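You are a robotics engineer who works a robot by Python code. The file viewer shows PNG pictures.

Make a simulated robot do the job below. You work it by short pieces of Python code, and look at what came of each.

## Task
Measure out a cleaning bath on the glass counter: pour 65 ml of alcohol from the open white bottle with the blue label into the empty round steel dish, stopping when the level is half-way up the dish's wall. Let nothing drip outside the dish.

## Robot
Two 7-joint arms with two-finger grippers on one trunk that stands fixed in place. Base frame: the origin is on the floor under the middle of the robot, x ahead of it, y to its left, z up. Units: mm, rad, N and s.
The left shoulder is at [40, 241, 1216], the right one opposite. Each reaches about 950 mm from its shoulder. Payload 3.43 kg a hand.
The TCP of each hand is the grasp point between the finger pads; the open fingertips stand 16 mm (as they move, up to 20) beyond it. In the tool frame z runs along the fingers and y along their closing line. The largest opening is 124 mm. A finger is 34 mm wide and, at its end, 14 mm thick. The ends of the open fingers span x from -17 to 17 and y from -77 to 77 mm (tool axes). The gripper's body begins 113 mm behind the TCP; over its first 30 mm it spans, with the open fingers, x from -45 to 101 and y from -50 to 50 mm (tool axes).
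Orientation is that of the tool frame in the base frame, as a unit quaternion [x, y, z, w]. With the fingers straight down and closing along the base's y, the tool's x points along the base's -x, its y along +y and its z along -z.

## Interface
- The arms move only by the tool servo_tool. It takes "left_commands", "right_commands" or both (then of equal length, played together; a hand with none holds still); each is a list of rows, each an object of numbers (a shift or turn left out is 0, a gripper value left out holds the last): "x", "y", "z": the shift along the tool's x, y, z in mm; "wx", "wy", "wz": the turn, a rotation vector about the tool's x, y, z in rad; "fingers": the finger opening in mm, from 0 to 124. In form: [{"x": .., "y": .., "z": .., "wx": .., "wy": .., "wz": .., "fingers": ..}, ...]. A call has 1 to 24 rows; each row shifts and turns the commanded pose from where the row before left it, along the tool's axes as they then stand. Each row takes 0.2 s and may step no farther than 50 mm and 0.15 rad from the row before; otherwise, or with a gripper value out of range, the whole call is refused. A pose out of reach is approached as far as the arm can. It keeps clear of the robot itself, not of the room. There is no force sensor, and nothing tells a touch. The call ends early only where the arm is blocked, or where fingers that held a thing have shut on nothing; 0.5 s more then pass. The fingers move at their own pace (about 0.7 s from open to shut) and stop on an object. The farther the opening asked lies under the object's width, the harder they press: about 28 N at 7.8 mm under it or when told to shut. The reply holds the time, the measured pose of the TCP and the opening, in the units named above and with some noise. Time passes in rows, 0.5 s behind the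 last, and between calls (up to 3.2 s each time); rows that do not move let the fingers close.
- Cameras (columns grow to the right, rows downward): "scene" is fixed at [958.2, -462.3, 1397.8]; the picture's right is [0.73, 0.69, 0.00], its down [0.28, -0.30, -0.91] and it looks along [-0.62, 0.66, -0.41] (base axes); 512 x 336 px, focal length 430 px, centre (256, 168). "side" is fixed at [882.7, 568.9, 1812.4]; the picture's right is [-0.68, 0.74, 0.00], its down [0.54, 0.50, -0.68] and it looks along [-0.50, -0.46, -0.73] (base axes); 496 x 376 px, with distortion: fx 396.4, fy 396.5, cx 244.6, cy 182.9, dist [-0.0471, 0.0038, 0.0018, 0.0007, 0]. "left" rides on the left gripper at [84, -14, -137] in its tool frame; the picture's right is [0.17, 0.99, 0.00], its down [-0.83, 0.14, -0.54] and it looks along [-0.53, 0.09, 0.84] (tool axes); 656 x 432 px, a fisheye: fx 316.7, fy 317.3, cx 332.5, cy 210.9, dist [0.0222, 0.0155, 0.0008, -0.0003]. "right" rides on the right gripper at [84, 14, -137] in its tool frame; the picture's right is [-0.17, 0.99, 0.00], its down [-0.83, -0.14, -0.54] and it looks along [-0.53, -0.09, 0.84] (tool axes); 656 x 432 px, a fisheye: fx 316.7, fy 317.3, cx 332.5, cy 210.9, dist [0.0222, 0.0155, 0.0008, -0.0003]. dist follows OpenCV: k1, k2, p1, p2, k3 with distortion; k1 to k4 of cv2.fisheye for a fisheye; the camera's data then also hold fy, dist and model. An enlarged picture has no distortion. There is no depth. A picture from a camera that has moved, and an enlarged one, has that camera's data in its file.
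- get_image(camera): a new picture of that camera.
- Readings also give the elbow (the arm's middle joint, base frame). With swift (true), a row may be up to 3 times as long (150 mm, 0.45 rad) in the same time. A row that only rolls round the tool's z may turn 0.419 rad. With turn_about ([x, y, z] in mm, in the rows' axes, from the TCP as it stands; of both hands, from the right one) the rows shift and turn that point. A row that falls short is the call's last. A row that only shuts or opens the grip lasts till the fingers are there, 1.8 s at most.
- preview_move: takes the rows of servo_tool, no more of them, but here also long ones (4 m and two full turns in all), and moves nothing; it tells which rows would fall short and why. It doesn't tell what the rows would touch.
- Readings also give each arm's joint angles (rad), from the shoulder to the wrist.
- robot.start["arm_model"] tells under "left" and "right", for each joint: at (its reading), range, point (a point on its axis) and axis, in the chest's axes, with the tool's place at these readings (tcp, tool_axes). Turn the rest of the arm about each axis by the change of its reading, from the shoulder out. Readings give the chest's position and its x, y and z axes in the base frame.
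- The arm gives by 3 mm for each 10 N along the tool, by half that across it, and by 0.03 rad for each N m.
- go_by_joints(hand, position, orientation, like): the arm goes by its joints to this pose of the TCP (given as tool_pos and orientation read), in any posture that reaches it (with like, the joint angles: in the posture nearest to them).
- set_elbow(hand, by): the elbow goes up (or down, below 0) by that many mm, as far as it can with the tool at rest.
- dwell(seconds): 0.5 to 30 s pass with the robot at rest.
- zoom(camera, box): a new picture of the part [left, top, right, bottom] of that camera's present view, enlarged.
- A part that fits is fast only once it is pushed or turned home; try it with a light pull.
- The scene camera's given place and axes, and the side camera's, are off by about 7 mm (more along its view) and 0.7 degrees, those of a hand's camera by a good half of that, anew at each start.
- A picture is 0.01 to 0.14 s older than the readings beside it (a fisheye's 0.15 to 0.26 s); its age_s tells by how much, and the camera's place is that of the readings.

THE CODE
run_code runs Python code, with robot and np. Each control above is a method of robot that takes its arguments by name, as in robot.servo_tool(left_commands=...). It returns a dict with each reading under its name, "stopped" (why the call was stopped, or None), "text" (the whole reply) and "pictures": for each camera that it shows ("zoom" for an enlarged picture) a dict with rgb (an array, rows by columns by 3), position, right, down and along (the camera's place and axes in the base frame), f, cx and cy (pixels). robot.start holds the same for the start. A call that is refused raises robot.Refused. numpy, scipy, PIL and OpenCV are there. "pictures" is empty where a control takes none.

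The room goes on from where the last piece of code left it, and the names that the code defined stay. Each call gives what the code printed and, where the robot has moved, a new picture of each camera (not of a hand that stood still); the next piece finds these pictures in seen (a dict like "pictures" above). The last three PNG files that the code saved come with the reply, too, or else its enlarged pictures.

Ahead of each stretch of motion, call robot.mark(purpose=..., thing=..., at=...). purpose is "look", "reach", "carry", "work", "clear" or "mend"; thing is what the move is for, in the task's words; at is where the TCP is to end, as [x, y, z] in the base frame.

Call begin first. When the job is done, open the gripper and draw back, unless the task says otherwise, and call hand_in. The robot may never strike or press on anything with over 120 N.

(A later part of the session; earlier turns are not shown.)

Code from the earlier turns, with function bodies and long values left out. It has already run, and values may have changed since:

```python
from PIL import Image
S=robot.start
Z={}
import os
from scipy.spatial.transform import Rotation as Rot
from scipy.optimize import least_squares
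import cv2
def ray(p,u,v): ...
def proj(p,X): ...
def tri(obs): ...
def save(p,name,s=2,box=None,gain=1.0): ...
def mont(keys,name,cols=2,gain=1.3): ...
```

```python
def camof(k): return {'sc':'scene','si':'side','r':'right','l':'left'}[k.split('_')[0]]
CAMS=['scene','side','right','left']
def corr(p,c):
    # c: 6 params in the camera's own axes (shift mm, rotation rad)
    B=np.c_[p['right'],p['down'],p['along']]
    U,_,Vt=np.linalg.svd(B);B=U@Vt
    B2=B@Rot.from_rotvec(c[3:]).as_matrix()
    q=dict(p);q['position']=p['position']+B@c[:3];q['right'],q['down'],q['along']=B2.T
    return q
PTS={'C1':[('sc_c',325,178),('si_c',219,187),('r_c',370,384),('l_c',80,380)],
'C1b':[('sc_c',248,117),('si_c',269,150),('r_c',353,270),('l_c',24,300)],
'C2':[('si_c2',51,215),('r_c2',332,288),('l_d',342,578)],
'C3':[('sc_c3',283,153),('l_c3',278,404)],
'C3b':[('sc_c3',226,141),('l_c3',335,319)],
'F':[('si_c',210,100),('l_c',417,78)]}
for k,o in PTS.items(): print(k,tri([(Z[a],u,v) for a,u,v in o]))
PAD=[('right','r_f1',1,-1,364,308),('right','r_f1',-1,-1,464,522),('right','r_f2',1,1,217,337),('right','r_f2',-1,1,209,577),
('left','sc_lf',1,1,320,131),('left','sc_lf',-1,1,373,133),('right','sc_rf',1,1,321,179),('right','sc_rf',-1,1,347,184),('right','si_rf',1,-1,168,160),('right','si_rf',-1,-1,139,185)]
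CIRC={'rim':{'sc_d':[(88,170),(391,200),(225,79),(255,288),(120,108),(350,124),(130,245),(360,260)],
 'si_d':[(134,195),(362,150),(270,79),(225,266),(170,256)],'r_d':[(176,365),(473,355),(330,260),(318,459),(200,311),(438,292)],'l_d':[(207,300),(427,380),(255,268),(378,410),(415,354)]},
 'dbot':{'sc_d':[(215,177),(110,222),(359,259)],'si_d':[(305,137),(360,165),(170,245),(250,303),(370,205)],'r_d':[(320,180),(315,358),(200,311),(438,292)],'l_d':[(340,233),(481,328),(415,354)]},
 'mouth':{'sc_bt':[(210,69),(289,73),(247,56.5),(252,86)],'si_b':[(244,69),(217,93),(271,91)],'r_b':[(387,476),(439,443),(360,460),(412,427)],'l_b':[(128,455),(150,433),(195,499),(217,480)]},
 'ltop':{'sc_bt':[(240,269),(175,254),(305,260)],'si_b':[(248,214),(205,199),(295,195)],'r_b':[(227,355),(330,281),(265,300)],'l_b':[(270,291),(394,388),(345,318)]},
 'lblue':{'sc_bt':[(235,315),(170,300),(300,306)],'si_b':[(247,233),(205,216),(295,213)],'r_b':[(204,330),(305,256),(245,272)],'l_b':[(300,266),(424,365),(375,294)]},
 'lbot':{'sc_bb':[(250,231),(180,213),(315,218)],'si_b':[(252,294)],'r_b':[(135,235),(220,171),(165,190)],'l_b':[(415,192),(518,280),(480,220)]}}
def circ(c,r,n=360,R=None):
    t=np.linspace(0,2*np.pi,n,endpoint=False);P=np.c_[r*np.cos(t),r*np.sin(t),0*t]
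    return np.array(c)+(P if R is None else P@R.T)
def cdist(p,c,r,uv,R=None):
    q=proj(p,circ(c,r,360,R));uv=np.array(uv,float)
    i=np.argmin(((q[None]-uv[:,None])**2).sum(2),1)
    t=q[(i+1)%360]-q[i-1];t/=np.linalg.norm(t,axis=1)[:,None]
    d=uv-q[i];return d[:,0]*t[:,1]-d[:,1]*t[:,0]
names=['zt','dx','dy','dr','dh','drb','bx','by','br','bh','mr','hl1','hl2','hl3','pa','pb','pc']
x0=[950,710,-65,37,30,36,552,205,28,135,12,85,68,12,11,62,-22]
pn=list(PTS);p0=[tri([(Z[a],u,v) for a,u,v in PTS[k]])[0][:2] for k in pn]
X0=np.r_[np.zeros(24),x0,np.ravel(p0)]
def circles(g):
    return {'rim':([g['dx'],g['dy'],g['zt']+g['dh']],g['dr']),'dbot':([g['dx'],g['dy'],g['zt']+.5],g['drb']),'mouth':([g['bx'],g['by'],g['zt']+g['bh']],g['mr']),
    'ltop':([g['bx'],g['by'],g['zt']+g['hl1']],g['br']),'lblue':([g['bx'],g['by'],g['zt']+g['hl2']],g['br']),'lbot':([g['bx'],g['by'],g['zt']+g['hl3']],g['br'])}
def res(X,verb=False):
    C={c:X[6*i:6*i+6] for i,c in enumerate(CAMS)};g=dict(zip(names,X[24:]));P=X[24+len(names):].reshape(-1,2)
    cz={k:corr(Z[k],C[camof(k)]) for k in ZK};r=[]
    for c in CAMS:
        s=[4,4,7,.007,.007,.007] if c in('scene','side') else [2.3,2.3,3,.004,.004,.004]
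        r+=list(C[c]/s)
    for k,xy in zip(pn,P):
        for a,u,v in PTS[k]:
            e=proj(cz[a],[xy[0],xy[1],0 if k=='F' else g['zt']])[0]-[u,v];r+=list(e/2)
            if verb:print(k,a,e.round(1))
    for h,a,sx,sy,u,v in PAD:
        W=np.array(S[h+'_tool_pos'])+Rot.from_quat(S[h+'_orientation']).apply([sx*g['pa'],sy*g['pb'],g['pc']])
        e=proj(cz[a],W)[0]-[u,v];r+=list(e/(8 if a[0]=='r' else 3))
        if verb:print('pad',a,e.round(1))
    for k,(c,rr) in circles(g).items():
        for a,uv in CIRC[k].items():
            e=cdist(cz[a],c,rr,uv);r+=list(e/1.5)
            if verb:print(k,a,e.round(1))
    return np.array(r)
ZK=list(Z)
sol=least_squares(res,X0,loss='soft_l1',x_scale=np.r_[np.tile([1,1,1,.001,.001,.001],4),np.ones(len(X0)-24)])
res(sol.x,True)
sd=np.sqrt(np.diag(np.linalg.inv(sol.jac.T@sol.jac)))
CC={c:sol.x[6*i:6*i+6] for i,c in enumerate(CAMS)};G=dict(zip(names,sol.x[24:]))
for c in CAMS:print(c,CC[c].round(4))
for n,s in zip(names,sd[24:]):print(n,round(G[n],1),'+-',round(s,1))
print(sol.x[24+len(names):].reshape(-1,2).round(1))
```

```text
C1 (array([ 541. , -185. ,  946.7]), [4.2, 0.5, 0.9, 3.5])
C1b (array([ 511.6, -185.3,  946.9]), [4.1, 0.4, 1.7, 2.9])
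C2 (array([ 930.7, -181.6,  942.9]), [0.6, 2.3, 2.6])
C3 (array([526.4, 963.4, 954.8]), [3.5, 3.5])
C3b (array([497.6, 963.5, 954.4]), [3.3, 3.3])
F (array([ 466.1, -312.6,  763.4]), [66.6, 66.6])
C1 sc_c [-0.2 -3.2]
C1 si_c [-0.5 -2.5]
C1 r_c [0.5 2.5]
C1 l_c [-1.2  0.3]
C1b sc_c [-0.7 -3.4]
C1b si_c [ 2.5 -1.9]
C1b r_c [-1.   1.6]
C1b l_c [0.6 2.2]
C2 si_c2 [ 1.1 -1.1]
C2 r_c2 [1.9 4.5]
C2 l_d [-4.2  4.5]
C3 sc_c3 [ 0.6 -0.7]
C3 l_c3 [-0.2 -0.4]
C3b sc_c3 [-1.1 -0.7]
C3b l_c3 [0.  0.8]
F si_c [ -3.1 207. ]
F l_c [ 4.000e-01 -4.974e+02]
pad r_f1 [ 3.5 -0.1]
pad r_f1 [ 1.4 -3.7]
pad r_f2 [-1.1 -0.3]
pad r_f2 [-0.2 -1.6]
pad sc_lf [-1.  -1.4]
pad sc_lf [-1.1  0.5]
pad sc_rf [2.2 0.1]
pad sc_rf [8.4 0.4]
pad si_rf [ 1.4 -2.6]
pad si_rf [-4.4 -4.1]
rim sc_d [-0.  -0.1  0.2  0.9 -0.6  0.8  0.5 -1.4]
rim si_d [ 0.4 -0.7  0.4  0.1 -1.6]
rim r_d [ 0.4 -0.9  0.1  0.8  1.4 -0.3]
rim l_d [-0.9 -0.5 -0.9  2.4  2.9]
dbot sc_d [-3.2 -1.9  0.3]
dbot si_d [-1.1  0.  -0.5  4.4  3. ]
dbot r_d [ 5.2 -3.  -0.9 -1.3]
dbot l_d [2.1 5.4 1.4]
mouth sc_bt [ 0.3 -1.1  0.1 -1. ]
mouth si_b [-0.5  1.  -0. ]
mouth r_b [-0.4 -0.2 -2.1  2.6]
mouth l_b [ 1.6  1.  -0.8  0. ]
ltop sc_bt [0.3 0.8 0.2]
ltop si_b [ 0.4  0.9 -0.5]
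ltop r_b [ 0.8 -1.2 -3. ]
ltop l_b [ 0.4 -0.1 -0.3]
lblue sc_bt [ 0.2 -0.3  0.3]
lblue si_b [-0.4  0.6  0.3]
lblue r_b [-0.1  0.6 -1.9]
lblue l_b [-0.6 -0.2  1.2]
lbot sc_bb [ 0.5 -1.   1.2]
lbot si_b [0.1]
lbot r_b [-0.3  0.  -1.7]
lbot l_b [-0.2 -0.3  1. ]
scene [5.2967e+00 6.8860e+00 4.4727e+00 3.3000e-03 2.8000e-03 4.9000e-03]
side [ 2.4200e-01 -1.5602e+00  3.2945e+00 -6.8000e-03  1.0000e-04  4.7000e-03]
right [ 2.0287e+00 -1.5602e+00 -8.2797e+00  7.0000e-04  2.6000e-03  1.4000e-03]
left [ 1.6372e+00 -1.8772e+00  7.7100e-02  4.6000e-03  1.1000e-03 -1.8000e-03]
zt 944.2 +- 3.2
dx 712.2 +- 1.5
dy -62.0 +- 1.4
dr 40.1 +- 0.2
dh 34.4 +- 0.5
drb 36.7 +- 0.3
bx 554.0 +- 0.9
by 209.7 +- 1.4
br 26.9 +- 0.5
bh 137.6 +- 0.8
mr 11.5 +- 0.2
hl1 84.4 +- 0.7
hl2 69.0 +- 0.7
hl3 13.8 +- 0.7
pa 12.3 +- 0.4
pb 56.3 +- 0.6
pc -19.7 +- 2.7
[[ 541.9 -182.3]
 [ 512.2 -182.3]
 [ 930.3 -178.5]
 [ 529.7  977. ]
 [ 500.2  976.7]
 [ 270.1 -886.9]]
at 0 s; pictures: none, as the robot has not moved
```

```python
from scipy.ndimage import map_coordinates, gaussian_filter
PTS.pop('F',None); PAD=[p for p in PAD if not (p[1]=='sc_rf' and p[2]==-1)]
def edges(p,c,r,angs,w=6,thr=3,R=None,sign=0):
    im=gaussian_filter(p['rgb'].astype(float),(0.8,0.8,0));q=proj(p,circ(c,r,360,R));out=[]
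    H,W=im.shape[:2]
    for i in angs:
        i=int(i)%360;t=q[(i+1)%360]-q[i-1];t/=np.linalg.norm(t);n=np.array([t[1],-t[0]])
        s=np.arange(-w,w+.01,.25);P=q[i]+s[:,None]*n
        if P.min()<1 or P[:,0].max()>W-2 or P[:,1].max()>H-2: continue
        pr=np.mean([np.stack([map_coordinates(im[...,ch],[P[:,1]+k*t[1],P[:,0]+k*t[0]],order=1) for ch in range(3)],1) for k in(-1,0,1)],0)
        g=np.linalg.norm(pr[4:]-pr[:-4],axis=1);j=np.argmax(g)
        if g[j]>thr and 0<j<len(g)-1: out.append(P[j+2])
    return np.array(out)
cz={k:corr(Z[k],CC[camof(k)]) for k in ZK}
cs=circles(G)
CIRC['dfl']={};CIRC['dbot']={}
for a in ['sc_d','si_d','r_d','l_d']:
    v=np.array(cs['rim'][0])-cz[a]['position'];az=np.degrees(np.arctan2(v[1],v[0]))
    CIRC['rim'][a]=edges(cz[a],*cs['rim'],range(0,360,12))
    CIRC['dfl'][a]=edges(cz[a],*cs['dbot'],az+np.arange(-40,41,10)*(0.6 if a=='l_d' else 1),w=8)
    if a!='sc_d':CIRC['dbot'][a]=edges(cz[a],*cs['dbot'],az+180+np.arange(-70,71,14),w=8)
names=['zt','dx','dy','dr','dh','drb','bx','by','br','bh','mr','hl1','hl2','hl3','pa','pb','pc','zf','dfh','dfr']
def circles(g):
    return {'rim':([g['dx'],g['dy'],g['zt']+g['dh']],g['dr']),'dbot':([g['dx'],g['dy'],g['zt']],g['drb']),'dfl':([g['dx'],g['dy'],g['zt']+g['dfh']],g['dfr']),'mouth':([g['bx'],g['by'],g['zt']+g['bh']],g['mr']),
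    'ltop':([g['bx'],g['by'],g['zt']+g['hl1']],g['br']),'lblue':([g['bx'],g['by'],g['zt']+g['hl2']],g['br']),'lbot':([g['bx'],g['by'],g['zt']+g['hl3']],g['br'])}
pn=list(PTS);p0=[tri([(Z[a],u,v) for a,u,v in PTS[k]])[0][:2] for k in pn]
G.update(zf=945,dfh=1,dfr=36.5)
X0=np.r_[sol.x[:24],[G[n] for n in names],np.ravel(p0)]
def res(X,verb=False):
    C={c:X[6*i:6*i+6] for i,c in enumerate(CAMS)};g=dict(zip(names,X[24:]));P=X[24+len(names):].reshape(-1,2)
    cz={k:corr(Z[k],C[camof(k)]) for k in ZK};r=[]
    for c in CAMS:
        s=[4,4,7,.007,.007,.007] if c in('scene','side') else [2.3,2.3,3,.004,.004,.004]
        r+=list(C[c]/s)
    for k,xy in zip(pn,P):
        for a,u,v in PTS[k]:
            e=proj(cz[a],[xy[0],xy[1],g['zf']])[0]-[u,v];r+=list(e/1.5)
            if verb:print(k,a,e.round(1))
    for h,a,sx,sy,u,v in PAD:
        W=np.array(S[h+'_tool_pos'])+Rot.from_quat(S[h+'_orientation']).apply([sx*g['pa'],sy*g['pb'],g['pc']])
        e=proj(cz[a],W)[0]-[u,v];r+=list(e/(6 if a[0]=='r' else 2.5))
        if verb:print('pad',a,e.round(1))
    for k,(c,rr) in circles(g).items():
        for a,uv in CIRC[k].items():
            if len(uv)==0: continue
            e=cdist(cz[a],c,rr,uv);r+=list(e/1.5)
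            if verb:print(k,a,len(e),np.sqrt((e**2).mean()).round(2))
    return np.array(r)
sol=least_squares(res,X0,loss='soft_l1',x_scale=np.r_[np.tile([1,1,1,.001,.001,.001],4),np.ones(len(X0)-24)])
res(sol.x,True)
sd=np.sqrt(np.diag(np.linalg.inv(sol.jac.T@sol.jac)))
CC={c:sol.x[6*i:6*i+6] for i,c in enumerate(CAMS)};G=dict(zip(names,sol.x[24:]))
for c in CAMS:print(c,CC[c].round(4).tolist())
for n,s in zip(names,sd[24:]):print(n,round(G[n],1),'+-',round(s,1))
print(sol.x[24+len(names):].reshape(-1,2).round(1))
```

```text
C1 sc_c [ 0.1 -0. ]
C1 si_c [-1.   0.8]
C1 r_c [0.5 0.3]
C1 l_c [-0.7 -1.7]
C1b sc_c [-0.5 -0.4]
C1b si_c [1.7 1.7]
C1b r_c [-1.1  0.1]
C1b l_c [0.7 0.6]
C2 si_c2 [-0.2  0.6]
C2 r_c2 [ 0.5 -0.3]
C2 l_d [-1.1 -0.3]
C3 sc_c3 [0.8 0. ]
C3 l_c3 [-0.1 -0.6]
C3b sc_c3 [-1.1 -0.3]
C3b l_c3 [0.1 0.8]
pad r_f1 [1.4 0.7]
pad r_f1 [ 0.5 -1.7]
pad r_f2 [-0.4 -1.2]
pad r_f2 [ 0.  -1.1]
pad sc_lf [-0.4 -1.8]
pad sc_lf [0.1 0.5]
pad sc_rf [1.1 0.2]
pad si_rf [ 1.4 -0.2]
pad si_rf [-4.6 -1.6]
rim sc_d 30 0.5
rim si_d 29 1.02
rim r_d 28 0.67
rim l_d 30 0.82
dbot si_d 11 0.18
dbot r_d 9 0.17
dbot l_d 11 0.19
dfl sc_d 9 0.23
dfl si_d 9 0.2
dfl r_d 8 0.21
dfl l_d 8 0.16
mouth sc_bt 4 0.51
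mouth si_b 3 0.42
mouth r_b 4 1.66
mouth l_b 4 0.75
ltop sc_bt 3 0.58
ltop si_b 3 0.45
ltop r_b 3 1.9
ltop l_b 3 0.29
lblue sc_bt 3 0.33
lblue si_b 3 0.41
lblue r_b 3 1.05
lblue l_b 3 0.78
lbot sc_bb 3 0.62
lbot si_b 1 0.42
lbot r_b 3 0.74
lbot l_b 3 0.92
scene [2.9419, 1.2074, 6.0332, -0.0002, 0.0061, 0.0022]
side [-2.3708, -0.0595, 2.7693, -0.003, 0.0027, 0.0049]
right [1.6936, -1.0684, -9.4612, -0.0021, 0.0049, 0.0026]
left [0.4217, -2.1299, -1.5976, -0.0007, 0.0011, -0.0015]
zt 950.6 +- 1.6
dx 711.2 +- 1.2
dy -61.4 +- 1.2
dr 40.0 +- 0.1
dh 32.1 +- 0.4
drb 36.1 +- 0.3
bx 554.0 +- 0.7
by 209.5 +- 1.2
br 26.8 +- 0.4
bh 134.6 +- 0.6
mr 11.5 +- 0.2
hl1 81.5 +- 0.6
hl2 66.1 +- 0.6
hl3 11.1 +- 0.7
pa 12.3 +- 0.3
pb 56.2 +- 0.5
pc -21.5 +- 1.8
zf 947.0 +- 1.7
dfh -0.1 +- 0.6
dfr 36.1 +- 0.6
[[ 541.7 -181.3]
 [ 512.2 -181.2]
 [ 928.8 -177.9]
 [ 531.4  976.3]
 [ 501.8  975.9]]
at 0 s; pictures: none, as the robot has not moved
```

```python
cz={k:corr(Z[k],CC[camof(k)]) for k in ZK}
# bottle profile from the scene picture's outline
p=cz['sc_bt'];B0=np.array([G['bx'],G['by'],G['zt']])
def hz(p,u,v,r,far=True):
    f=lambda h:cdist(p,B0+[0,0,h[0]],r,[(u,v)])
    return f
for nm,(u,v),r,h0 in [('liquid far',(240,206),26,76),('label far',(240,192),26.8,81),('neck base near',(250,133),11.5,118)]:
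    print(nm,least_squares(hz(p,u,v,r),[h0]).x)
p2=cz['si_b']
for nm,(u,v),r,h0 in [('liquid far',(140+330/3,50+189/3),26,76),('label far',(140+330/3,50+169/3),26.8,81)]:
    print(nm,least_squares(hz(p2,u,v,r),[h0]).x)
prof=np.array([(0,23.5),(3,26.5),(91,26.5),(107,22.3),(118.5,11.5),(134.6,11.5)])
im=cv2.resize(np.clip(p['rgb']*1.4,0,255).astype(np.uint8),None,fx=2,fy=2,interpolation=cv2.INTER_CUBIC)
for h,r in prof[2:]:
    for q in proj(p,circ(B0+[0,0,h],r,90)): cv2.circle(im,tuple(int(round(a)) for a in q*2+.5),1,(255,0,0),-1)
Image.fromarray(im).save('a.png')
def vox(wall=0.8):
    g=np.arange(-27,27.01,.5);h=np.arange(wall+.25,134.6,.5);X,H=np.meshgrid(g,h)
    r=np.interp(H,prof[:,0],prof[:,1])-wall;w=2*np.sqrt(np.clip(r*r-X*X,0,None))*.25/1000
    return X,H,w
VX,VH,VW=vox()
def held(deg,head=0):
    t=np.radians(deg);z=VH*np.cos(t)-VX*np.sin(t);zl=134.6*np.cos(t)-10.7*np.sin(t)
    return VW[z<zl+head].sum()
print('V(76)',VW[VH<76].sum(),'full',VW.sum())
print([(d,round(held(d),1)) for d in range(68,92,2)])
def Rgrasp(psi,p,up=True):
    psi,p=np.radians([psi,p]);z=np.array([np.cos(p)*np.cos(psi),np.cos(p)*np.sin(psi),-np.sin(p)]);x=np.array([np.sin(p)*np.cos(psi),np.sin(p)*np.sin(psi),np.cos(p)])*(1 if up else -1)
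    return np.c_[x,np.cross(z,x),z]
def rows_from(P,R,poses):
    out=[]
    for ps in poses:
        P2,R2=ps[0],ps[1]
        d=R.T@(np.array(P2)-P);w=Rot.from_matrix(R.T@R2).as_rotvec()
        row=dict(zip(['x','y','z','wx','wy','wz'],map(float,np.r_[d,w])))
        if len(ps)>2 and ps[2] is not None: row['fingers']=float(ps[2])
        out.append(row);P,R=np.array(P2,float),R2
    return out
P0=np.array(S['left_tool_pos']);R0=Rot.from_quat(S['left_orientation']).as_matrix()
D0=np.array([G['dx'],G['dy'],G['zt']])
for up in (True,False):
  for psi in (-20,-40):
    Rg=Rgrasp(psi,20,up);Pg=B0+[0,0,55];hd=np.array([np.cos(np.radians(psi)),np.sin(np.radians(psi)),0]);pd=np.cross(hd,[0,0,1])
    Rp=Rot.from_rotvec(hd*np.radians(88)).as_matrix()@Rg
    poses=[(Pg-90*Rg[:,2],Rg),(Pg,Rg),(Pg+[0,0,40],Rg),(D0-pd*90+[0,0,70],Rp)]
    r=robot.preview_move(left_commands=rows_from(P0,R0,poses))
    print(up,psi,r['text'])
```

```text
liquid far [78.26956567]
label far [82.72931858]
neck base near [119.24096986]
liquid far [78.86792701]
label far [83.00672636]
V(76) 155.3116438981329 full 230.5231480474666
[(68, np.float64(195.3)), (70, np.float64(188.9)), (72, np.float64(180.9)), (74, np.float64(171.0)), (76, np.float64(158.5)), (78, np.float64(144.2)), (80, np.float64(129.2)), (82, np.float64(113.6)), (84, np.float64(98.0)), (86, np.float64(82.5)), (88, np.float64(67.3)), (90, np.float64(52.6))]
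True -20 left hand would fall short: row 1, 2, 3, 4 (row 1: joint 4 at its end (1 is at the shoulder); short by 42.0 mm and 0.297 rad; another posture of the arm reaches the last pose)
True -40 left hand would fall short: row 4 (row 4: the arm would meet the robot's body; short by 296.0 mm and 1.536 rad; another posture of the arm reaches the last pose)
False -20 left hand would fall short: row 1, 2, 3, 4 (row 1: joint 4 at its end (1 is at the shoulder); short by 139.0 mm and 0.454 rad; another posture of the arm reaches the last pose)
False -40 left hand would fall short: row 4 (row 4: the arm would meet the robot's body; short by 287.0 mm and 1.484 rad; another posture of the arm reaches the last pose)
at 0 s; pictures: scene, side, a.png
```

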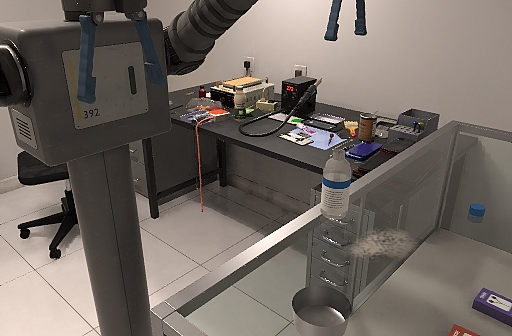

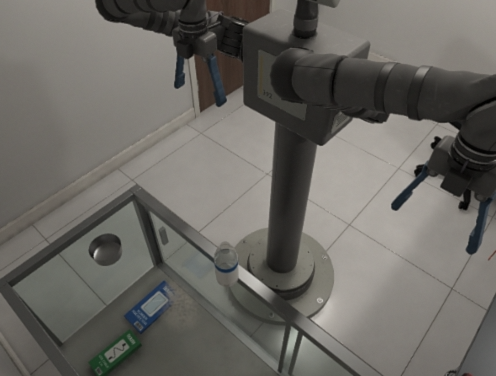

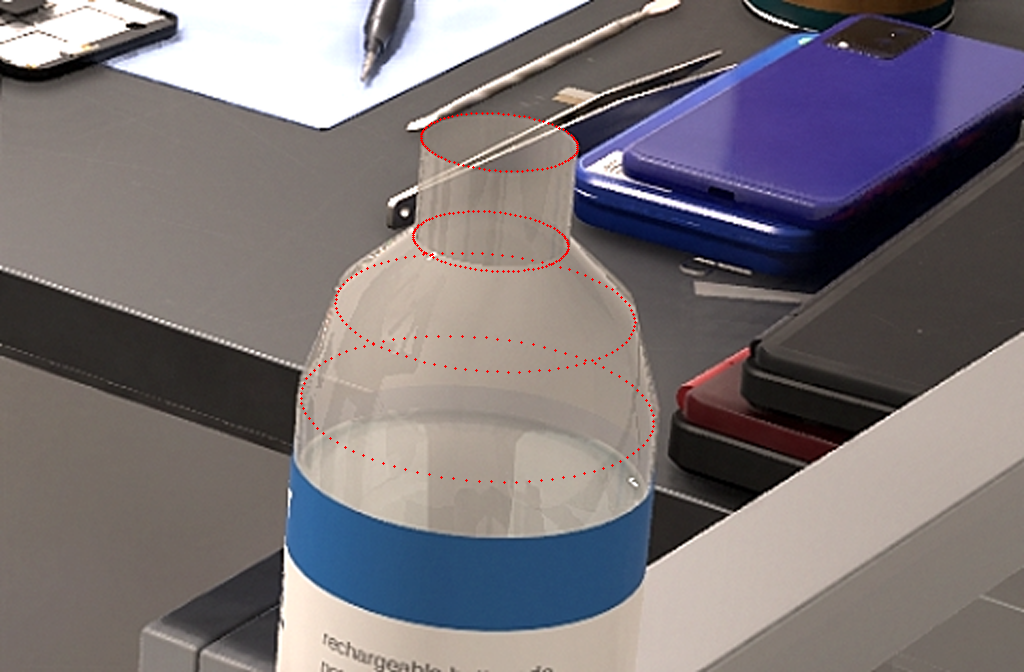

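```python
AM=S['arm_model'];CH=np.array(S['chest position'])
def fk(q,h='left',full=False):
    m=AM[h];R=np.eye(3);t=np.zeros(3);pts=[];ax=[]
    for i in range(7):
        a=np.array(m['axis'][i]);a=a/np.linalg.norm(a);p=np.array(m['point'][i])
        pts.append(R@p+t+CH);ax.append(R@a)
        Ri=Rot.from_rotvec(a*(q[i]-m['at'][i])).as_matrix()
        t=t+R@(p-Ri@p);R=R@Ri
    P=R@np.array(m['tcp'])+t+CH;T=R@Rot.from_matrix(np.array(m['tool_axes']).T).as_matrix()
    return (P,T,np.array(pts),np.array(ax)) if full else (P,T)
LIM=np.array(AM['left']['range'])
def jac(q,h='left'):
    P,T,pts,ax=fk(q,h,True)
    return P,T,np.r_[np.cross(ax,P-pts).T/300,ax.T],pts
def ik(P,R,q,h='left',it=60):
    q=np.array(q,float)
    for _ in range(it):
        p,T,J,pts=jac(q,h);e=np.r_[(P-p)/300,Rot.from_matrix(R@T.T).as_rotvec()]
        if np.linalg.norm(e)<1e-4:break
        dq=J.T@np.linalg.solve(J@J.T+1e-3*np.eye(6),e);dq*=min(1,.4/np.abs(dq).max())
        q=np.clip(q+dq,LIM[:,0],LIM[:,1])
    return q,np.linalg.norm(e),pts
rng=np.random.default_rng(0)
def allsol(P,R,n=50,h='left'):
    out=[]
    for _ in range(n):
        q,e,pts=ik(P,R,rng.uniform(LIM[:,0],LIM[:,1]),h)
        if e<1e-3 and all(np.abs(q-o[0]).max()>.35 for o in out): out.append((q,pts[3]))
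    return sorted(out,key=lambda o:(o[0][5]>0,o[1][2]))
def pourpose(psi,p,tilt,up=True,lipz=70,hg=55):
    Rg=Rgrasp(psi,p,up);hd=np.array([np.cos(np.radians(psi)),np.sin(np.radians(psi)),0]);pd=np.cross(hd,[0,0,1])
    Q=Rot.from_rotvec(hd*np.radians(tilt)).as_matrix()
    return D0+[0,0,lipz]-pd*5-Q@(pd*11.5+[0,0,134.6-hg]),Q@Rg
q0=np.array(S['left_joint angles'])
np.set_printoptions(suppress=True,linewidth=160)
for up in (True,False):
    Rg=Rgrasp(-40,20,up)
    for nm,(P,R) in [('grasp',(B0+[0,0,55],Rg)),('pour',pourpose(-20,20,85,up))]:
        print(up,nm,P.round())
        for q,el in allsol(P,R):print('  ',q.round(2),el.round())
```

```text
True grasp [ 554.  210. 1006.]
   [ 0.42  1.2  -0.64  2.18  1.06 -0.46 -2.77] [ 124.  575. 1088.]
   [ 2.01  1.2  -2.5   2.18 -0.64 -0.33 -0.83] [ 188.  575. 1258.]
   [-1.12  1.95  0.62  2.18 -0.66 -0.34 -0.81] [ 189.  574. 1260.]
   [ 2.02 -0.31  2.52  2.18 -0.04 -2.16  1.22] [ 369.  145. 1347.]
   [ 0.24 -0.02  0.38  2.18 -2.86  1.92 -1.3 ] [155. 247. 866.]
   [ 0.11  0.6   0.01  2.18 -2.37  1.17 -0.62] [105. 448. 919.]
   [ 0.43  1.2  -0.66  2.18 -2.32  0.46  0.15] [ 125.  576. 1090.]
   [ 1.19  1.33 -1.54  2.18 -2.86  0.26  0.94] [ 151.  589. 1172.]
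   [ 1.66  1.3  -2.07  2.18  2.86  0.25  1.57] [ 167.  586. 1212.]
   [-1.    2.03  0.46  2.18  2.14  0.42  2.35] [ 202.  563. 1286.]
True pour [ 740.   19. 1025.]
   [ 0.38 -0.4  -0.2   1.57 -0.59 -0.6   2.18] [191.  92. 915.]
   [ 0.63  0.08 -0.78  1.57 -0.41 -1.09  3.  ] [274. 249. 932.]
   [ 1.22  0.32 -1.61  1.57  0.1  -1.53 -2.47] [ 375.  325. 1091.]
   [ 1.79  0.03 -2.45  1.57  0.63 -1.62 -1.72] [ 403.  232. 1273.]
   [ 0.38 -0.4  -0.2   1.57  2.25  0.6  -1.26] [191.  92. 915.]
   [ 0.77  0.19 -0.98  1.57  2.18  1.23 -0.59] [305. 285. 965.]
   [ 1.02  0.3  -1.34  1.57  2.26  1.42 -0.38] [ 349.  319. 1033.]
   [ 1.33  0.3  -1.76  1.57  2.4   1.57 -0.12] [ 387.  321. 1124.]
   [ 1.61  0.19 -2.16  1.57  2.6   1.64  0.18] [ 405.  284. 1214.]
False grasp [ 554.  210. 1006.]
   [ 0.14  0.31  0.18  2.18  1.47 -1.52 -0.03] [120. 357. 876.]
   [ 0.48 -0.4   0.72  2.18  1.59 -2.48 -0.07] [219. 117. 920.]
   [ 0.3   1.12 -0.48  2.18  1.16 -0.56  0.27] [ 117.  565. 1060.]
   [ 1.07  1.32 -1.41  2.18  0.52 -0.27  0.94] [ 148.  589. 1163.]
   [ 1.43  1.32 -1.82  2.18  0.14 -0.24  1.36] [ 158.  588. 1191.]
   [ 1.81  1.27 -2.25  2.18 -0.36 -0.26  1.94] [ 174.  583. 1228.]
   [-1.15  1.94  0.67  2.18 -0.61 -0.32  2.27] [ 186.  576. 1254.]
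   [-0.83  2.56 -0.03  2.18 -0.82 -1.03 -3.  ] [ 287.  442. 1400.]
   [ 0.24 -0.02  0.38  2.18 -2.86  1.92  1.84] [155. 247. 866.]
   [ 0.22  1.04 -0.35  2.18 -2.25  0.66  3.  ] [ 112.  551. 1032.]
   [ 0.42  1.2  -0.65  2.18 -2.32  0.46 -3.  ] [ 124.  575. 1088.]
   [ 1.    1.32 -1.33  2.18 -2.69  0.28 -2.41] [ 145.  588. 1157.]
   [ 1.66  1.3  -2.07  2.18  2.86  0.24 -1.57] [ 167.  586. 1212.]
   [ 1.98  1.21 -2.46  2.18  2.38  0.32 -1.05] [ 185.  577. 1252.]
   [-0.92  2.13  0.32  2.18  2.    0.54 -0.65] [ 219.  546. 1315.]
   [ 2.06 -0.26  2.57  2.18  1.6   2.09 -0.29] [ 368.  162. 1360.]
False pour [ 740.   19. 1025.]
   [ 0.55 -0.02 -0.63  1.57 -0.49 -0.97 -0.31] [251. 216. 916.]
   [ 1.69  0.13 -2.28  1.57  0.52 -1.64  1.27] [ 406.  266. 1239.]
   [ 0.38 -0.4  -0.2   1.57  2.25  0.6   1.88] [191.  92. 915.]
   [ 0.67  0.12 -0.84  1.57  2.15  1.13  2.46] [283. 260. 941.]
   [ 0.91  0.27 -1.19  1.57  2.22  1.35  2.67] [ 332.  309. 1003.]
   [ 1.58  0.21 -2.12  1.57  2.58  1.64 -3.  ] [ 404.  291. 1204.]
   [ 1.84 -0.03 -2.53  1.57  2.86  1.61 -2.6 ] [ 399.  212. 1288.]
at 0 s; pictures: none, as the robot has not moved
```

```python
P0=np.array(S['right_tool_pos']);R0=Rot.from_quat(S['right_orientation']).as_matrix()
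for psi,p in [(40,20),(30,25)]:
    Rg=Rgrasp(psi,p)
    for nm,(P,R) in [('pre',(B0+[0,0,55]-90*Rg[:,2],Rg)),('grasp',(B0+[0,0,55],Rg)),('pour',pourpose(psi,p,85))]:
        print(psi,p,nm,P.round())
        for q,el in allsol(P,R,h='right'):
            if q[5]>0: print('  ',q.round(2),el.round())
for psi,p in [(40,20),(30,20),(30,25),(40,25),(50,20),(35,15)]:
    Rg=Rgrasp(psi,p);Pg=B0+[0,0,55]
    poses=[(Pg-90*Rg[:,2],Rg),(Pg,Rg),(Pg+[0,0,40],Rg),pourpose(psi,p,60,lipz=100),pourpose(psi,p,95),pourpose(psi,p,60,lipz=100),(Pg+[0,0,40],Rg),(Pg,Rg),(Pg-110*Rg[:,2],Rg)]
    r=robot.preview_move(right_commands=rows_from(P0,R0,poses))
    print(psi,p,r['text'])
print(r.keys())
```

```text
40 20 pre [ 489.  155. 1036.]
   [ 0.07 -0.4  -0.61  2.17  2.65  1.48 -0.68] [ 89. -82. 888.]
   [ 0.99  0.27 -1.35  2.18  2.78  1.48  0.62] [ 345. -311. 1022.]
   [ 1.67  0.22 -1.96  2.18  2.86  1.39  1.43] [ 403. -292. 1239.]
40 20 grasp [ 554.  210. 1006.]
   [ 0.87  0.11 -1.22  1.85  2.84  1.24  0.52] [ 327. -252.  986.]
40 20 pour [ 656.    4. 1025.]
   [ 0.47  0.12 -0.22  1.62 -2.09  1.07  0.28] [ 233. -279.  905.]
   [ 0.45 -0.18  0.1   1.62 -2.45  1.46  0.02] [ 226. -177.  905.]
   [ 0.79  0.59 -0.94  1.62 -1.26  0.36  0.39] [ 280. -424. 1005.]
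   [ 0.91  0.64 -1.12  1.62 -0.89  0.24  0.17] [ 292. -439. 1036.]
   [ 1.23  0.7  -1.59  1.62  0.79  0.25 -1.29] [ 323. -454. 1115.]
30 25 pre [ 483.  169. 1044.]
   [ 0.34 -0.25 -0.87  2.12  2.31  1.76 -0.25] [ 176. -127.  894.]
   [ 0.71 -0.01 -1.12  2.12  2.45  1.88  0.16] [ 289. -210.  947.]
   [ 1.19  0.13 -1.48  2.12  2.7   1.86  0.72] [ 382. -257. 1082.]
30 25 grasp [ 554.  210. 1006.]
   [ 0.31 -0.4  -0.71  1.82  2.44  1.4  -0.25] [162. -80. 909.]
   [ 0.92  0.01 -1.26  1.82  2.69  1.56  0.52] [ 336. -216. 1000.]
   [ 1.21  0.07 -1.53  1.82  2.84  1.53  0.87] [ 384. -234. 1088.]
30 25 pour [ 669.   13. 1025.]
   [ 0.47 -0.4   0.28  1.64 -2.71  1.56 -0.1 ] [ 222. -106.  926.]
   [ 0.55  0.31 -0.51  1.64 -1.97  0.69  0.6 ] [ 249. -339.  929.]
   [ 1.24  0.67 -1.6   1.64  1.49  0.21 -1.95] [ 329. -444. 1114.]
40 20 every row is in reach
30 20 every row is in reach
30 25 every row is in reach
40 25 every row is in reach
50 20 every row is in reach
35 15 every row is in reach
dict_keys(['stopped', 'text', 'every row is in reach', 'pictures'])
at 0 s; pictures: scene, side
```

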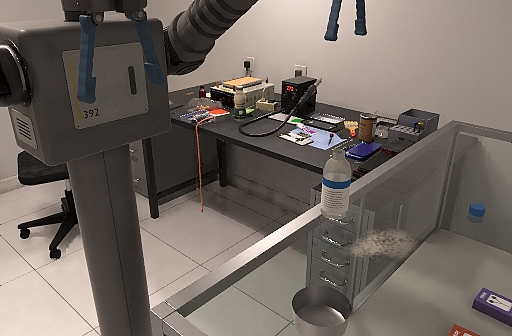

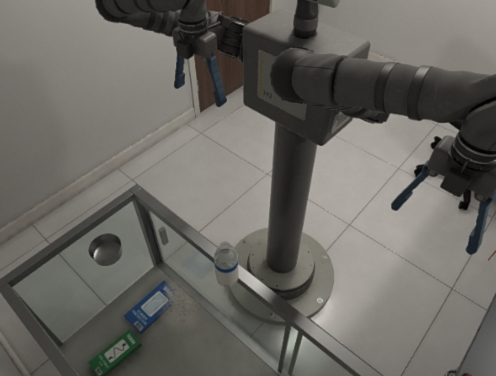

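```python
from scipy.spatial.transform import Slerp
qr=np.array(S['right_joint angles'])
def trace(q,P,R,poses,n=30,pr=True,h='right'):
    for k,ps in enumerate(poses):
        sl=Slerp([0,1],Rot.from_matrix([R,ps[1]]))
        for i in range(1,n+1):
            s=i/n;q,e,pts=ik(P+(ps[0]-P)*s,sl(s).as_matrix(),q,h)
            if pr and (i==n or (k==0 and i%6==0)):print('  ',k,round(s,2),q.round(2),pts[3].round(),pts[5].round(),round(e,3))
        P,R=ps[0],ps[1]
    return q
for psi,p,psi2 in [(30,20,30),(30,20,10),(20,20,0)]:
    print(psi,p,psi2)
    Rg=Rgrasp(psi,p);Pg=B0+[0,0,55]
    poses=[(Pg-90*Rg[:,2],Rg),(Pg,Rg),(Pg+[0,0,40],Rg),pourpose(psi2,p,60,lipz=100),pourpose(psi2,p,90)]
    trace(qr,P0,R0,poses)
for psi,p in [(30,20)]:
    Rg=Rgrasp(psi,p)
    for nm,(P,R) in [('pre',(B0+[0,0,55]-90*Rg[:,2],Rg)),('grasp',(B0+[0,0,55],Rg)),('pour',pourpose(psi,p,85))]:
        print(psi,p,nm,P.round())
        for q,el in allsol(P,R,120,h='right'):
            print('  ',q.round(2),el.round())
```

```text
30 20 30
   0 0.2 [ 1.71  0.58 -1.06  2.09 -1.84  2.06 -1.85] [ 357. -418. 1274.] [ 364. -120. 1424.] 0.0
   0 0.4 [ 1.4   0.58 -0.93  2.21 -2.03  1.77 -1.24] [ 359. -420. 1180.] [ 366. -132. 1351.] 0.0
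   0 0.6 [ 1.14  0.51 -0.93  2.34 -2.49  1.59 -0.61] [ 349. -397. 1092.] [ 341. -112. 1267.] 0.0
   0 0.8 [ 1.73  0.43 -1.81  2.36 -2.86  1.2   0.9 ] [ 382. -366. 1262.] [ 302.  -51. 1188.] 0.263
   0 1.0 [ 2.45 -0.4  -2.41  2.17 -2.86  1.33  2.58] [ 267.  -79. 1454.] [ 292.   37. 1142.] 0.438
   1 1.0 [ 2.24 -0.4  -2.51  1.86 -2.86  1.17  2.51] [ 315.  -81. 1400.] [ 373.   70. 1108.] 0.455
   2 1.0 [ 2.33 -0.4  -2.46  1.88 -2.86  1.09  2.47] [ 296.  -80. 1424.] [ 364.   83. 1141.] 0.285
   3 1.0 [ 0.92  0.62 -1.11  1.75 -2.63  0.38  1.44] [ 300. -430. 1036.] [ 508. -170. 1063.] 0.0
   4 1.0 [ 0.8   0.57 -1.    1.69 -2.35  0.16  1.65] [ 283. -418. 1003.] [ 511. -176. 1032.] 0.0
30 20 10
   0 0.2 [ 1.71  0.58 -1.06  2.09 -1.84  2.06 -1.85] [ 357. -418. 1274.] [ 364. -120. 1424.] 0.0
   0 0.4 [ 1.4   0.58 -0.93  2.21 -2.03  1.77 -1.24] [ 359. -420. 1180.] [ 366. -132. 1351.] 0.0
   0 0.6 [ 1.14  0.51 -0.93  2.34 -2.49  1.59 -0.61] [ 349. -397. 1092.] [ 341. -112. 1267.] 0.0
   0 0.8 [ 1.73  0.43 -1.81  2.36 -2.86  1.2   0.9 ] [ 382. -366. 1262.] [ 302.  -51. 1188.] 0.263
   0 1.0 [ 2.45 -0.4  -2.41  2.17 -2.86  1.33  2.58] [ 267.  -79. 1454.] [ 292.   37. 1142.] 0.438
   1 1.0 [ 2.24 -0.4  -2.51  1.86 -2.86  1.17  2.51] [ 315.  -81. 1400.] [ 373.   70. 1108.] 0.455
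   2 1.0 [ 2.33 -0.4  -2.46  1.88 -2.86  1.09  2.47] [ 296.  -80. 1424.] [ 364.   83. 1141.] 0.285
   3 1.0 [ 1.96  0.25 -2.45  1.98 -2.86  1.2   3.  ] [ 382. -312. 1329.] [ 426.  -89. 1083.] 0.923
   4 1.0 [ 1.44  0.58 -1.82  2.05 -2.86  1.13  3.  ] [ 360. -416. 1164.] [ 406.  -95. 1080.] 1.154
20 20 0
   0 0.2 [ 1.7   0.58 -1.05  2.12 -1.86  2.05 -1.79] [ 357. -419. 1272.] [ 355. -120. 1423.] 0.0
   0 0.4 [ 1.4   0.57 -0.94  2.27 -2.11  1.77 -1.13] [ 361. -417. 1180.] [ 346. -128. 1348.] 0.0
   0 0.6 [ 1.17  0.47 -1.    2.4  -2.68  1.66 -0.47] [ 358. -384. 1098.] [ 312.  -96. 1262.] 0.0
   0 0.8 [ 2.45 -0.13 -2.32  2.39 -2.86  1.2   1.97] [ 288. -173. 1478.] [ 262.  -19. 1182.] 0.445
   0 1.0 [ 2.3  -0.4  -2.26  2.05 -2.86  1.51  2.22] [ 298.  -76. 1418.] [ 272.   95. 1132.] 0.143
   1 1.0 [ 2.13 -0.4  -2.39  1.77 -2.86  1.32  2.19] [ 331.  -78. 1370.] [ 355.  118. 1101.] 0.184
   2 1.0 [ 2.2  -0.4  -2.32  1.8  -2.86  1.29  2.14] [ 317.  -77. 1393.] [ 340.  129. 1131.] 0.021
   3 1.0 [ 1.99  0.07 -2.52  1.86 -2.86  1.28  3.  ] [ 385. -250. 1341.] [ 448.  -54. 1078.] 0.71
   4 1.0 [ 1.75  0.39 -2.18  2.03 -2.86  1.36  3.  ] [ 386. -358. 1260.] [ 405.  -75. 1082.] 1.133
30 20 pre [ 481.  167. 1036.]
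   [ 0.05 -0.4  -0.77  2.14  0.02 -1.43 -2.73] [ 79. -79. 888.]
   [ 0.5  -0.05 -1.04  2.14  0.25 -1.68 -2.04] [ 227. -196.  903.]
   [ 1.    0.13 -1.42  2.14  0.51 -1.81 -1.4 ] [ 352. -259. 1022.]
   [ 1.67  0.06 -1.94  2.14  0.74 -1.73 -0.71] [ 407. -234. 1239.]
   [ 2.12 -0.21 -2.25  2.14  0.8  -1.52 -0.24] [ 352. -142. 1383.]
   [ 0.08 -0.37 -0.78  2.14  2.35  1.44 -0.37] [ 88. -87. 885.]
   [ 0.41 -0.11 -0.98  2.14  2.36  1.64 -0.01] [ 199. -177.  891.]
   [ 1.1   0.14 -1.5   2.14  2.55  1.81  0.72] [ 368. -263. 1052.]
30 20 grasp [ 554.  210. 1006.]
   [ 0.39 -0.25 -0.83  1.83  0.08 -1.32 -2.4 ] [ 193. -129.  901.]
   [ 0.75 -0.02 -1.16  1.83  0.26 -1.45 -1.86] [ 298. -207.  956.]
   [ 1.27  0.07 -1.65  1.83  0.48 -1.49 -1.24] [ 390. -237. 1105.]
   [ 1.64 -0.02 -1.99  1.83  0.6  -1.43 -0.83] [ 406. -206. 1226.]
   [ 2.04 -0.3  -2.35  1.83  0.67 -1.26 -0.32] [ 356. -113. 1351.]
   [ 0.24 -0.4  -0.7   1.83  2.47  1.23 -0.22] [140. -80. 901.]
   [ 0.83  0.01 -1.23  1.83  2.59  1.47  0.53] [ 317. -217.  975.]
   [ 1.49  0.04 -1.85  1.83  2.85  1.47  1.3 ] [ 405. -224. 1177.]
30 20 pour [ 669.   13. 1025.]
   [ 0.39 -0.21  0.03  1.7   1.29 -1.22 -2.26] [ 206. -164.  897.]
   [ 0.5   0.27 -0.48  1.7   1.3  -0.65 -2.05] [ 236. -326.  917.]
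   [ 0.75  0.54 -0.92  1.7   1.03 -0.25 -1.65] [ 276. -409.  989.]
   [ 0.88  0.61 -1.12  1.7   0.49 -0.14 -1.05] [ 292. -428. 1024.]
   [ 0.92  0.62 -1.18  1.7   0.17 -0.13 -0.7 ] [ 297. -432. 1035.]
   [ 0.97  0.64 -1.25  1.7  -0.22 -0.13 -0.27] [ 303. -436. 1048.]
   [ 1.03  0.65 -1.33  1.7  -0.55 -0.16  0.11] [ 309. -439. 1062.]
   [ 1.23  0.67 -1.62  1.7  -0.97 -0.31  0.77] [ 329. -444. 1113.]
   [ 1.71  0.5  -2.32  1.7  -0.89 -0.81  1.38] [ 372. -396. 1241.]
   [ 0.42 -0.4   0.21  1.7  -2.69  1.42 -0.  ] [ 205. -105.  917.]
   [ 0.51  0.28 -0.49  1.7  -2.17  0.64  0.76] [ 237. -329.  918.]
   [ 0.83  0.59 -1.05  1.7  -2.47  0.18  1.7 ] [ 286. -422. 1011.]
   [ 0.9   0.62 -1.15  1.7  -2.86  0.13  2.18] [ 295. -430. 1029.]
   [ 1.    0.65 -1.29  1.7   2.68  0.14  3.  ] [ 306. -438. 1055.]
   [ 1.05  0.66 -1.36  1.7   2.42  0.17 -3.  ] [ 311. -440. 1067.]
   [ 1.23  0.67 -1.61  1.7   2.02  0.31 -2.54] [ 329. -444. 1111.]
   [ 1.64  0.55 -2.21  1.7   1.83  0.72 -2.22] [ 366. -410. 1221.]
   [ 1.85  0.35 -2.57  1.7   1.83  1.03 -2.1 ] [ 384. -350. 1287.]
at 0 s; pictures: none, as the robot has not moved
```

```python
PSI,PIT,HG=28,22,55
Rg=Rgrasp(PSI,PIT);Pg=B0+[0,0,HG]
bt=Rg.T@[0,0,1.];ct=np.zeros(3)   # bottle axis and the axis point at height HG, tool frame
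from scipy.optimize import brentq
def Rtilt(tilt):
    if tilt<=np.degrees(np.arccos(min(1,(Rg@bt)[2])))+1e-6: return Rg
    f=lambda ph:(Rg@Rot.from_rotvec([0,0,ph]).apply(bt))[2]-np.cos(np.radians(tilt))
    return Rg@Rot.from_rotvec([0,0,brentq(f,0,2.6)]).as_matrix()
def lipoff(R):
    b=R@bt;dn=np.array([0,0,-1.])+b*b[2];dn/=np.linalg.norm(dn)
    return R@ct+b*(134.6-HG)+dn*11.5
def pose_lip(lip,tilt):
    R=Rtilt(tilt);return np.array(lip)-lipoff(R),R
Ppre=Pg-100*Rg[:,2]
FP=np.array([[x,y,z] for x in(-17,17) for y in(-77,-58,58,77) for z in(20,-20,-60)])
for seed in ([1.3,0.13,-1.65,2.14,0.63,-1.8,-1.1],[1.67,0.06,-1.94,2.14,0.74,-1.73,-0.71]):
    qp,e,pts=ik(Ppre,Rg,seed,'right');print(qp.round(2),e,pts[3].round())
    for s in np.linspace(0,1,11):
        P,T,pts,_=fk(qr+(qp-qr)*s,'right',True);W=P+FP@T.T
        d=np.hypot(np.clip(np.hypot(W[:,0]-B0[0],W[:,1]-B0[1])-27,0,None),np.clip(W[:,2]-1086,0,None)).min()
        u=(Ppre-P0)/np.linalg.norm(Ppre-P0)
        print('  ',round(s,1),P.round(),T[:,2].round(2),'clear',round(d),'off line',round(np.linalg.norm(np.cross(P-P0,u))))
    trace(qp,Ppre,Rg,[(Pg,Rg),(Pg+[0,0,40],Rg),pose_lip(D0+[0,0,100],60),pose_lip(D0+[0,0,65],76),pose_lip(D0+[0,0,65],88)],n=5)
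```

```text
[ 1.27  0.11 -1.6   2.15  0.73 -1.93 -1.06] 1.765636499921897e-05 [ 391. -251. 1107.]
   0.0 [ 326.  -94. 1232.] [-0.  0. -1.] clear 314 off line 1
   0.1 [ 312.  -21. 1204.] [-0.12  0.22 -0.97] clear 285 off line 49
   0.2 [ 279.   56. 1198.] [-0.3   0.45 -0.84] clear 291 off line 119
   0.3 [ 248.  126. 1220.] [-0.45  0.67 -0.59] clear 300 off line 190
   0.4 [ 241.  184. 1258.] [-0.48  0.83 -0.28] clear 308 off line 247
   0.5 [ 270.  226. 1291.] [-0.35  0.94  0.  ] clear 300 off line 276
   0.6 [ 328.  252. 1295.] [-0.07  0.98  0.17] clear 250 off line 273
   0.7 [ 394.  259. 1260.] [0.25 0.95 0.16] clear 178 off line 235
   0.8 [ 447.  245. 1192.] [0.54 0.84 0.01] clear 87 off line 168
   0.9 [ 473.  211. 1112.] [ 0.73  0.66 -0.2 ] clear 17 off line 82
   1.0 [ 472.  166. 1043.] [ 0.82  0.44 -0.37] clear 62 off line 0
   0 1.0 [ 1.32  0.05 -1.68  1.82  0.57 -1.55 -1.17] [ 395. -228. 1122.] [ 353.  103. 1097.] 0.0
   1 1.0 [ 1.38  0.05 -1.62  1.85  0.67 -1.59 -1.2 ] [ 400. -228. 1143.] [ 353.  103. 1137.] 0.0
   2 1.0 [ 1.12  0.51 -1.28  1.79  0.56 -1.02 -0.72] [ 345. -394. 1078.] [ 492.  -96. 1113.] 0.0
   3 1.0 [ 1.02  0.46 -1.18  1.75  0.54 -1.02 -0.51] [ 337. -378. 1047.] [ 497.  -89. 1099.] 0.0
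   4 1.0 [ 0.99  0.43 -1.08  1.74  0.59 -1.06 -0.36] [ 337. -367. 1039.] [ 504.  -88. 1116.] 0.0
[ 1.67  0.04 -1.89  2.15  0.85 -1.81 -0.69] 1.2075783572700074e-05 [ 406. -227. 1243.]
   0.0 [ 326.  -94. 1232.] [-0.  0. -1.] clear 314 off line 1
   0.1 [ 309.  -24. 1205.] [-0.12  0.18 -0.98] clear 286 off line 50
   0.2 [ 273.   49. 1195.] [-0.29  0.39 -0.88] clear 290 off line 118
   0.3 [ 239.  118. 1206.] [-0.44  0.58 -0.68] clear 309 off line 188
   0.4 [ 226.  180. 1231.] [-0.48  0.76 -0.44] clear 310 off line 243
   0.5 [ 246.  231. 1251.] [-0.39  0.9  -0.21] clear 282 off line 273
   0.6 [ 294.  267. 1249.] [-0.16  0.99 -0.07] clear 229 off line 269
   0.7 [ 356.  280. 1216.] [ 0.14  0.99 -0.06] clear 158 off line 231
   0.8 [ 414.  264. 1159.] [ 0.44  0.89 -0.16] clear 66 off line 162
   0.9 [ 454.  223. 1094.] [ 0.67  0.69 -0.29] clear 16 off line 78
   1.0 [ 472.  166. 1043.] [ 0.82  0.44 -0.37] clear 62 off line 0
   0 1.0 [ 1.64 -0.03 -1.96  1.82  0.68 -1.46 -0.84] [ 405. -200. 1228.] [ 353.  103. 1097.] 0.0
   1 1.0 [ 1.71 -0.02 -1.91  1.85  0.76 -1.47 -0.88] [ 404. -206. 1255.] [ 353.  103. 1137.] 0.0
   2 1.0 [ 1.43  0.53 -1.68  1.79  0.48 -0.93 -0.37] [ 367. -401. 1165.] [ 492.  -96. 1113.] 0.0
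   3 1.0 [ 1.32  0.51 -1.56  1.75  0.47 -0.93 -0.16] [ 364. -394. 1132.] [ 497.  -89. 1099.] 0.0
   4 1.0 [ 1.29  0.5  -1.47  1.74  0.54 -0.95 -0.02] [ 363. -391. 1124.] [ 504.  -88. 1116.] 0.0
at 0 s; pictures: none, as the robot has not moved
```

```python
def interp(P,R,P2,R2,ss):
    sl=Slerp([0,1],Rot.from_matrix([R,R2]));return [(P+(P2-P)*s,sl(float(np.clip(s,0,1))).as_matrix()) for s in ss]
for psi,p in [(28,22),(40,20),(50,25),(50,40),(60,30),(60,40),(70,30),(80,25)]:
    R_=Rgrasp(psi,p)
    poses=interp(P0,R0,Pg-100*R_[:,2],R_,np.linspace(0,1,21)[1:])+[(Pg-d*R_[:,2],R_) for d in(60,30,0)]
    r=robot.preview_move(right_commands=rows_from(P0,R0,poses))
    print(psi,p,r['text'])
    trace(qr,P0,R0,[poses[19],poses[-1]],n=12)
```

```text
28 22 every row is in reach
   0 0.5 [ 1.3   0.55 -0.93  2.3  -2.23  1.68 -0.88] [ 358. -411. 1145.] [ 348. -124. 1316.] 0.0
   0 1.0 [ 2.46 -0.4  -2.35  2.16 -2.86  1.29  2.49] [ 265.  -78. 1456.] [ 280.   52. 1148.] 0.25
   1 1.0 [ 2.22 -0.4  -2.47  1.83 -2.86  1.13  2.4 ] [ 318.  -80. 1394.] [ 368.   88. 1110.] 0.285
40 20 every row is in reach
   0 0.5 [ 1.27  0.58 -0.9   2.22 -2.09  1.65 -1.06] [ 352. -420. 1139.] [ 378. -137. 1315.] 0.0
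   0 1.0 [ 2.56 -0.4  -2.54  2.36 -2.86  1.43  2.87] [ 244.  -82. 1477.] [ 281.  -32. 1149.] 0.96
   1 1.0 [ 2.28 -0.4  -2.57  1.94 -2.86  1.15  2.73] [ 307.  -83. 1412.] [ 367.   42. 1108.] 0.753
50 25 every row is in reach
   0 0.5 [ 1.33  0.55 -0.93  2.12 -2.01  1.72 -1.18] [ 360. -412. 1157.] [ 404. -130. 1330.] 0.0
   0 1.0 [ 1.42  0.42 -1.62  2.18 -2.86  1.12  0.94] [ 383. -363. 1162.] [ 349.  -31. 1155.] 0.265
   1 1.0 [ 1.43  0.22 -1.71  1.84 -2.86  0.92  1.06] [ 400. -291. 1159.] [ 408.   39. 1111.] 0.246
50 40 every row is in reach
   0 0.5 [ 1.47  0.47 -1.01  2.03 -2.05  1.88 -1.16] [ 378. -384. 1199.] [ 407.  -94. 1363.] 0.0
   0 1.0 [ 1.19  0.23 -1.15  2.02 -2.86  1.62  0.24] [ 381. -299. 1092.] [ 384.    7. 1227.] 0.0
   1 1.0 [ 1.14  0.11 -1.25  1.73 -2.86  1.37  0.25] [ 378. -251. 1072.] [ 433.   66. 1163.] 0.0
60 30 every row is in reach
   0 0.5 [ 1.4   0.52 -0.97  2.01 -1.95  1.8  -1.31] [ 368. -402. 1176.] [ 429. -120. 1344.] 0.0
   0 1.0 [ 0.87  0.29 -0.92  2.06 -2.79  1.39 -0.09] [ 327. -321. 1000.] [ 404.  -49. 1178.] 0.0
   1 1.0 [ 0.85  0.1  -0.98  1.76 -2.82  1.22 -0.14] [ 327. -252.  987.] [ 448.   26. 1128.] 0.0
60 40 every row is in reach
   0 0.5 [ 1.49  0.47 -1.03  1.97 -1.99  1.89 -1.3 ] [ 379. -383. 1203.] [ 428.  -95. 1364.] 0.0
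   0 1.0 [ 1.08  0.24 -0.99  1.96 -2.71  1.58 -0.09] [ 367. -303. 1059.] [ 422.  -19. 1227.] 0.0
   1 1.0 [ 1.01  0.08 -1.05  1.69 -2.76  1.4  -0.13] [ 358. -243. 1032.] [ 460.   47. 1163.] 0.0
70 30 every row is in reach
   0 0.5 [ 1.42  0.51 -1.    1.93 -1.89  1.84 -1.45] [ 371. -398. 1183.] [ 453. -118. 1346.] 0.0
   0 1.0 [ 0.89  0.31 -0.86  1.94 -2.48  1.3  -0.36] [ 330. -332. 1008.] [ 452.  -71. 1178.] 0.0
   1 1.0 [ 0.88  0.12 -0.94  1.67 -2.54  1.17 -0.4 ] [ 334. -259.  995.] [ 481.   10. 1128.] 0.0
80 25 every row is in reach
   0 0.5 [ 1.41  0.51 -1.02  1.85 -1.82  1.85 -1.62] [ 371. -397. 1180.] [ 479. -124. 1337.] 0.0
   0 1.0 [ 0.86  0.33 -0.81  1.79 -2.14  1.2  -0.71] [ 322. -339. 1001.] [ 500.  -98. 1151.] 0.0
   1 1.0 [ 0.86  0.12 -0.89  1.57 -2.22  1.1  -0.73] [ 331. -262.  992.] [ 515.   -9. 1109.] 0.0
at 0 s; pictures: scene, side
```

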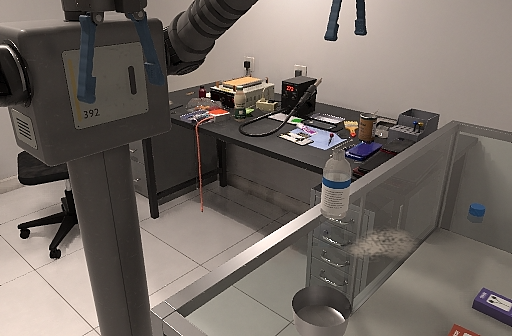

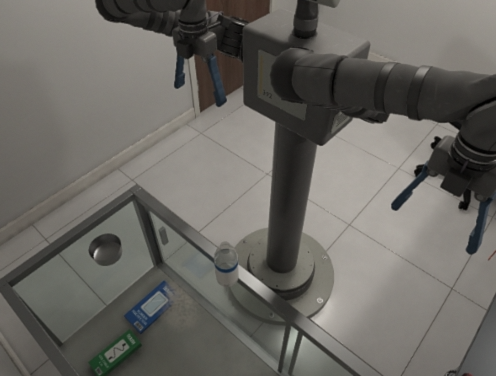

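```python
def pv(rows):
    return robot.preview_move(right_commands=rows)['text']
print('roll-',pv([{'wz':-.15}]*24))
print('roll+',pv([{'wz':.28}]*24))
# pitch the fingers outward about the wrist centre
Wc=P0-245*R0[:,2]
for nm,ax in [('to +x',[0,-1,0]),('to 30',[.5,-.866,0]),('to 60',[.866,-.5,0]),('to +y',[1,0,0])]:
    poses=[]
    for i in range(1,17):
        R_=Rot.from_rotvec(np.array(ax)*.1*i).as_matrix()@R0@Rot.from_rotvec([0,0,.1*i]).as_matrix()
        poses.append((Wc+np.array([60,0,-100])*i/16+245*R_[:,2],R_))
    print(nm,pv(rows_from(P0,R0,poses)))
    trace(qr,P0,R0,poses[3::4],n=4)
```

```text
roll- right hand would fall short: row 5, 6, 7, 8, 9, 10, 11, 12, 13, 14, 15, 16, 17, 18, 19, 20, 21, 22, 23, 24 (row 5: joint 7 at its end (1 is at the shoulder); short by 1.0 mm and 0.157 rad; another posture of the arm reaches the last pose)
roll+ right hand would fall short: row 21, 22, 23, 24 (row 21: joint 6, 7 at its end (1 is at the shoulder); short by 1.0 mm and 0.122 rad; another posture of the arm reaches the last pose)
to +x every row is in reach
   0 1.0 [ 2.04  0.58 -1.35  2.07 -2.17  2.21 -2.12] [ 325. -417. 1367.] [ 342.  -94. 1451.] 0.0
   1 1.0 [ 2.    0.59 -1.39  2.08 -2.57  2.09 -1.72] [ 330. -419. 1353.] [ 357.  -94. 1426.] 0.0
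   2 1.0 [ 2.05  0.6  -1.53  2.08 -2.86  1.86 -1.17] [ 323. -423. 1363.] [ 372.  -94. 1401.] 0.0
   3 1.0 [ 2.75  0.27 -2.45  2.08 -2.86  1.25  0.27] [ 199. -319. 1538.] [ 387.  -94. 1376.] 0.021
to 30 right hand would fall short: row 16 (row 16: joint 5 at its end (1 is at the shoulder); short by 18.0 mm and 0.14 rad; another posture of the arm reaches the last pose)
   0 1.0 [ 1.91  0.55 -1.2   2.07 -2.1   2.09 -1.98] [ 345. -408. 1336.] [ 342.  -94. 1451.] 0.0
   1 1.0 [ 1.77  0.53 -1.13  2.08 -2.44  1.88 -1.51] [ 361. -401. 1294.] [ 357.  -94. 1426.] 0.0
   2 1.0 [ 1.59  0.48 -1.01  2.08 -2.81  1.69 -1.07] [ 377. -387. 1240.] [ 372.  -94. 1401.] 0.0
   3 1.0 [ 2.11  0.6  -1.68  2.08 -2.86  1.08  0.22] [ 317. -422. 1376.] [ 384.  -94. 1377.] 0.19
to 60 every row is in reach
   0 1.0 [ 1.8   0.51 -1.08  2.07 -1.98  2.03 -1.87] [ 361. -395. 1307.] [ 342.  -94. 1451.] 0.0
   1 1.0 [ 1.6   0.44 -0.93  2.08 -2.22  1.77 -1.35] [ 382. -374. 1244.] [ 357.  -94. 1426.] 0.0
   2 1.0 [ 1.39  0.33 -0.76  2.08 -2.48  1.54 -0.92] [ 392. -338. 1173.] [ 372.  -94. 1401.] 0.0
   3 1.0 [ 1.17  0.14 -0.57  2.08 -2.69  1.31 -0.58] [ 386. -276. 1096.] [ 387.  -94. 1376.] 0.0
to +y right hand would fall short: row 16 (row 16: the arm would meet the other arm; short by 18.0 mm and 0.122 rad; no clear posture reaches the last pose from here; it does with the tool turned by [-0.017, 0.0, 0.262] rad about the base axes)
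   0 1.0 [ 1.73  0.47 -0.99  2.07 -1.83  2.02 -1.78] [ 371. -384. 1287.] [ 342.  -94. 1451.] 0.0
   1 1.0 [ 1.5   0.36 -0.81  2.08 -1.94  1.75 -1.23] [ 392. -348. 1212.] [ 357.  -94. 1426.] 0.0
   2 1.0 [ 1.29  0.21 -0.64  2.08 -2.06  1.52 -0.76] [ 395. -300. 1139.] [ 372.  -94. 1401.] 0.0
   3 1.0 [ 1.1   0.02 -0.47  2.08 -2.16  1.33 -0.38] [ 379. -235. 1073.] [ 387.  -94. 1376.] 0.0
at 0 s; pictures: scene, side
```

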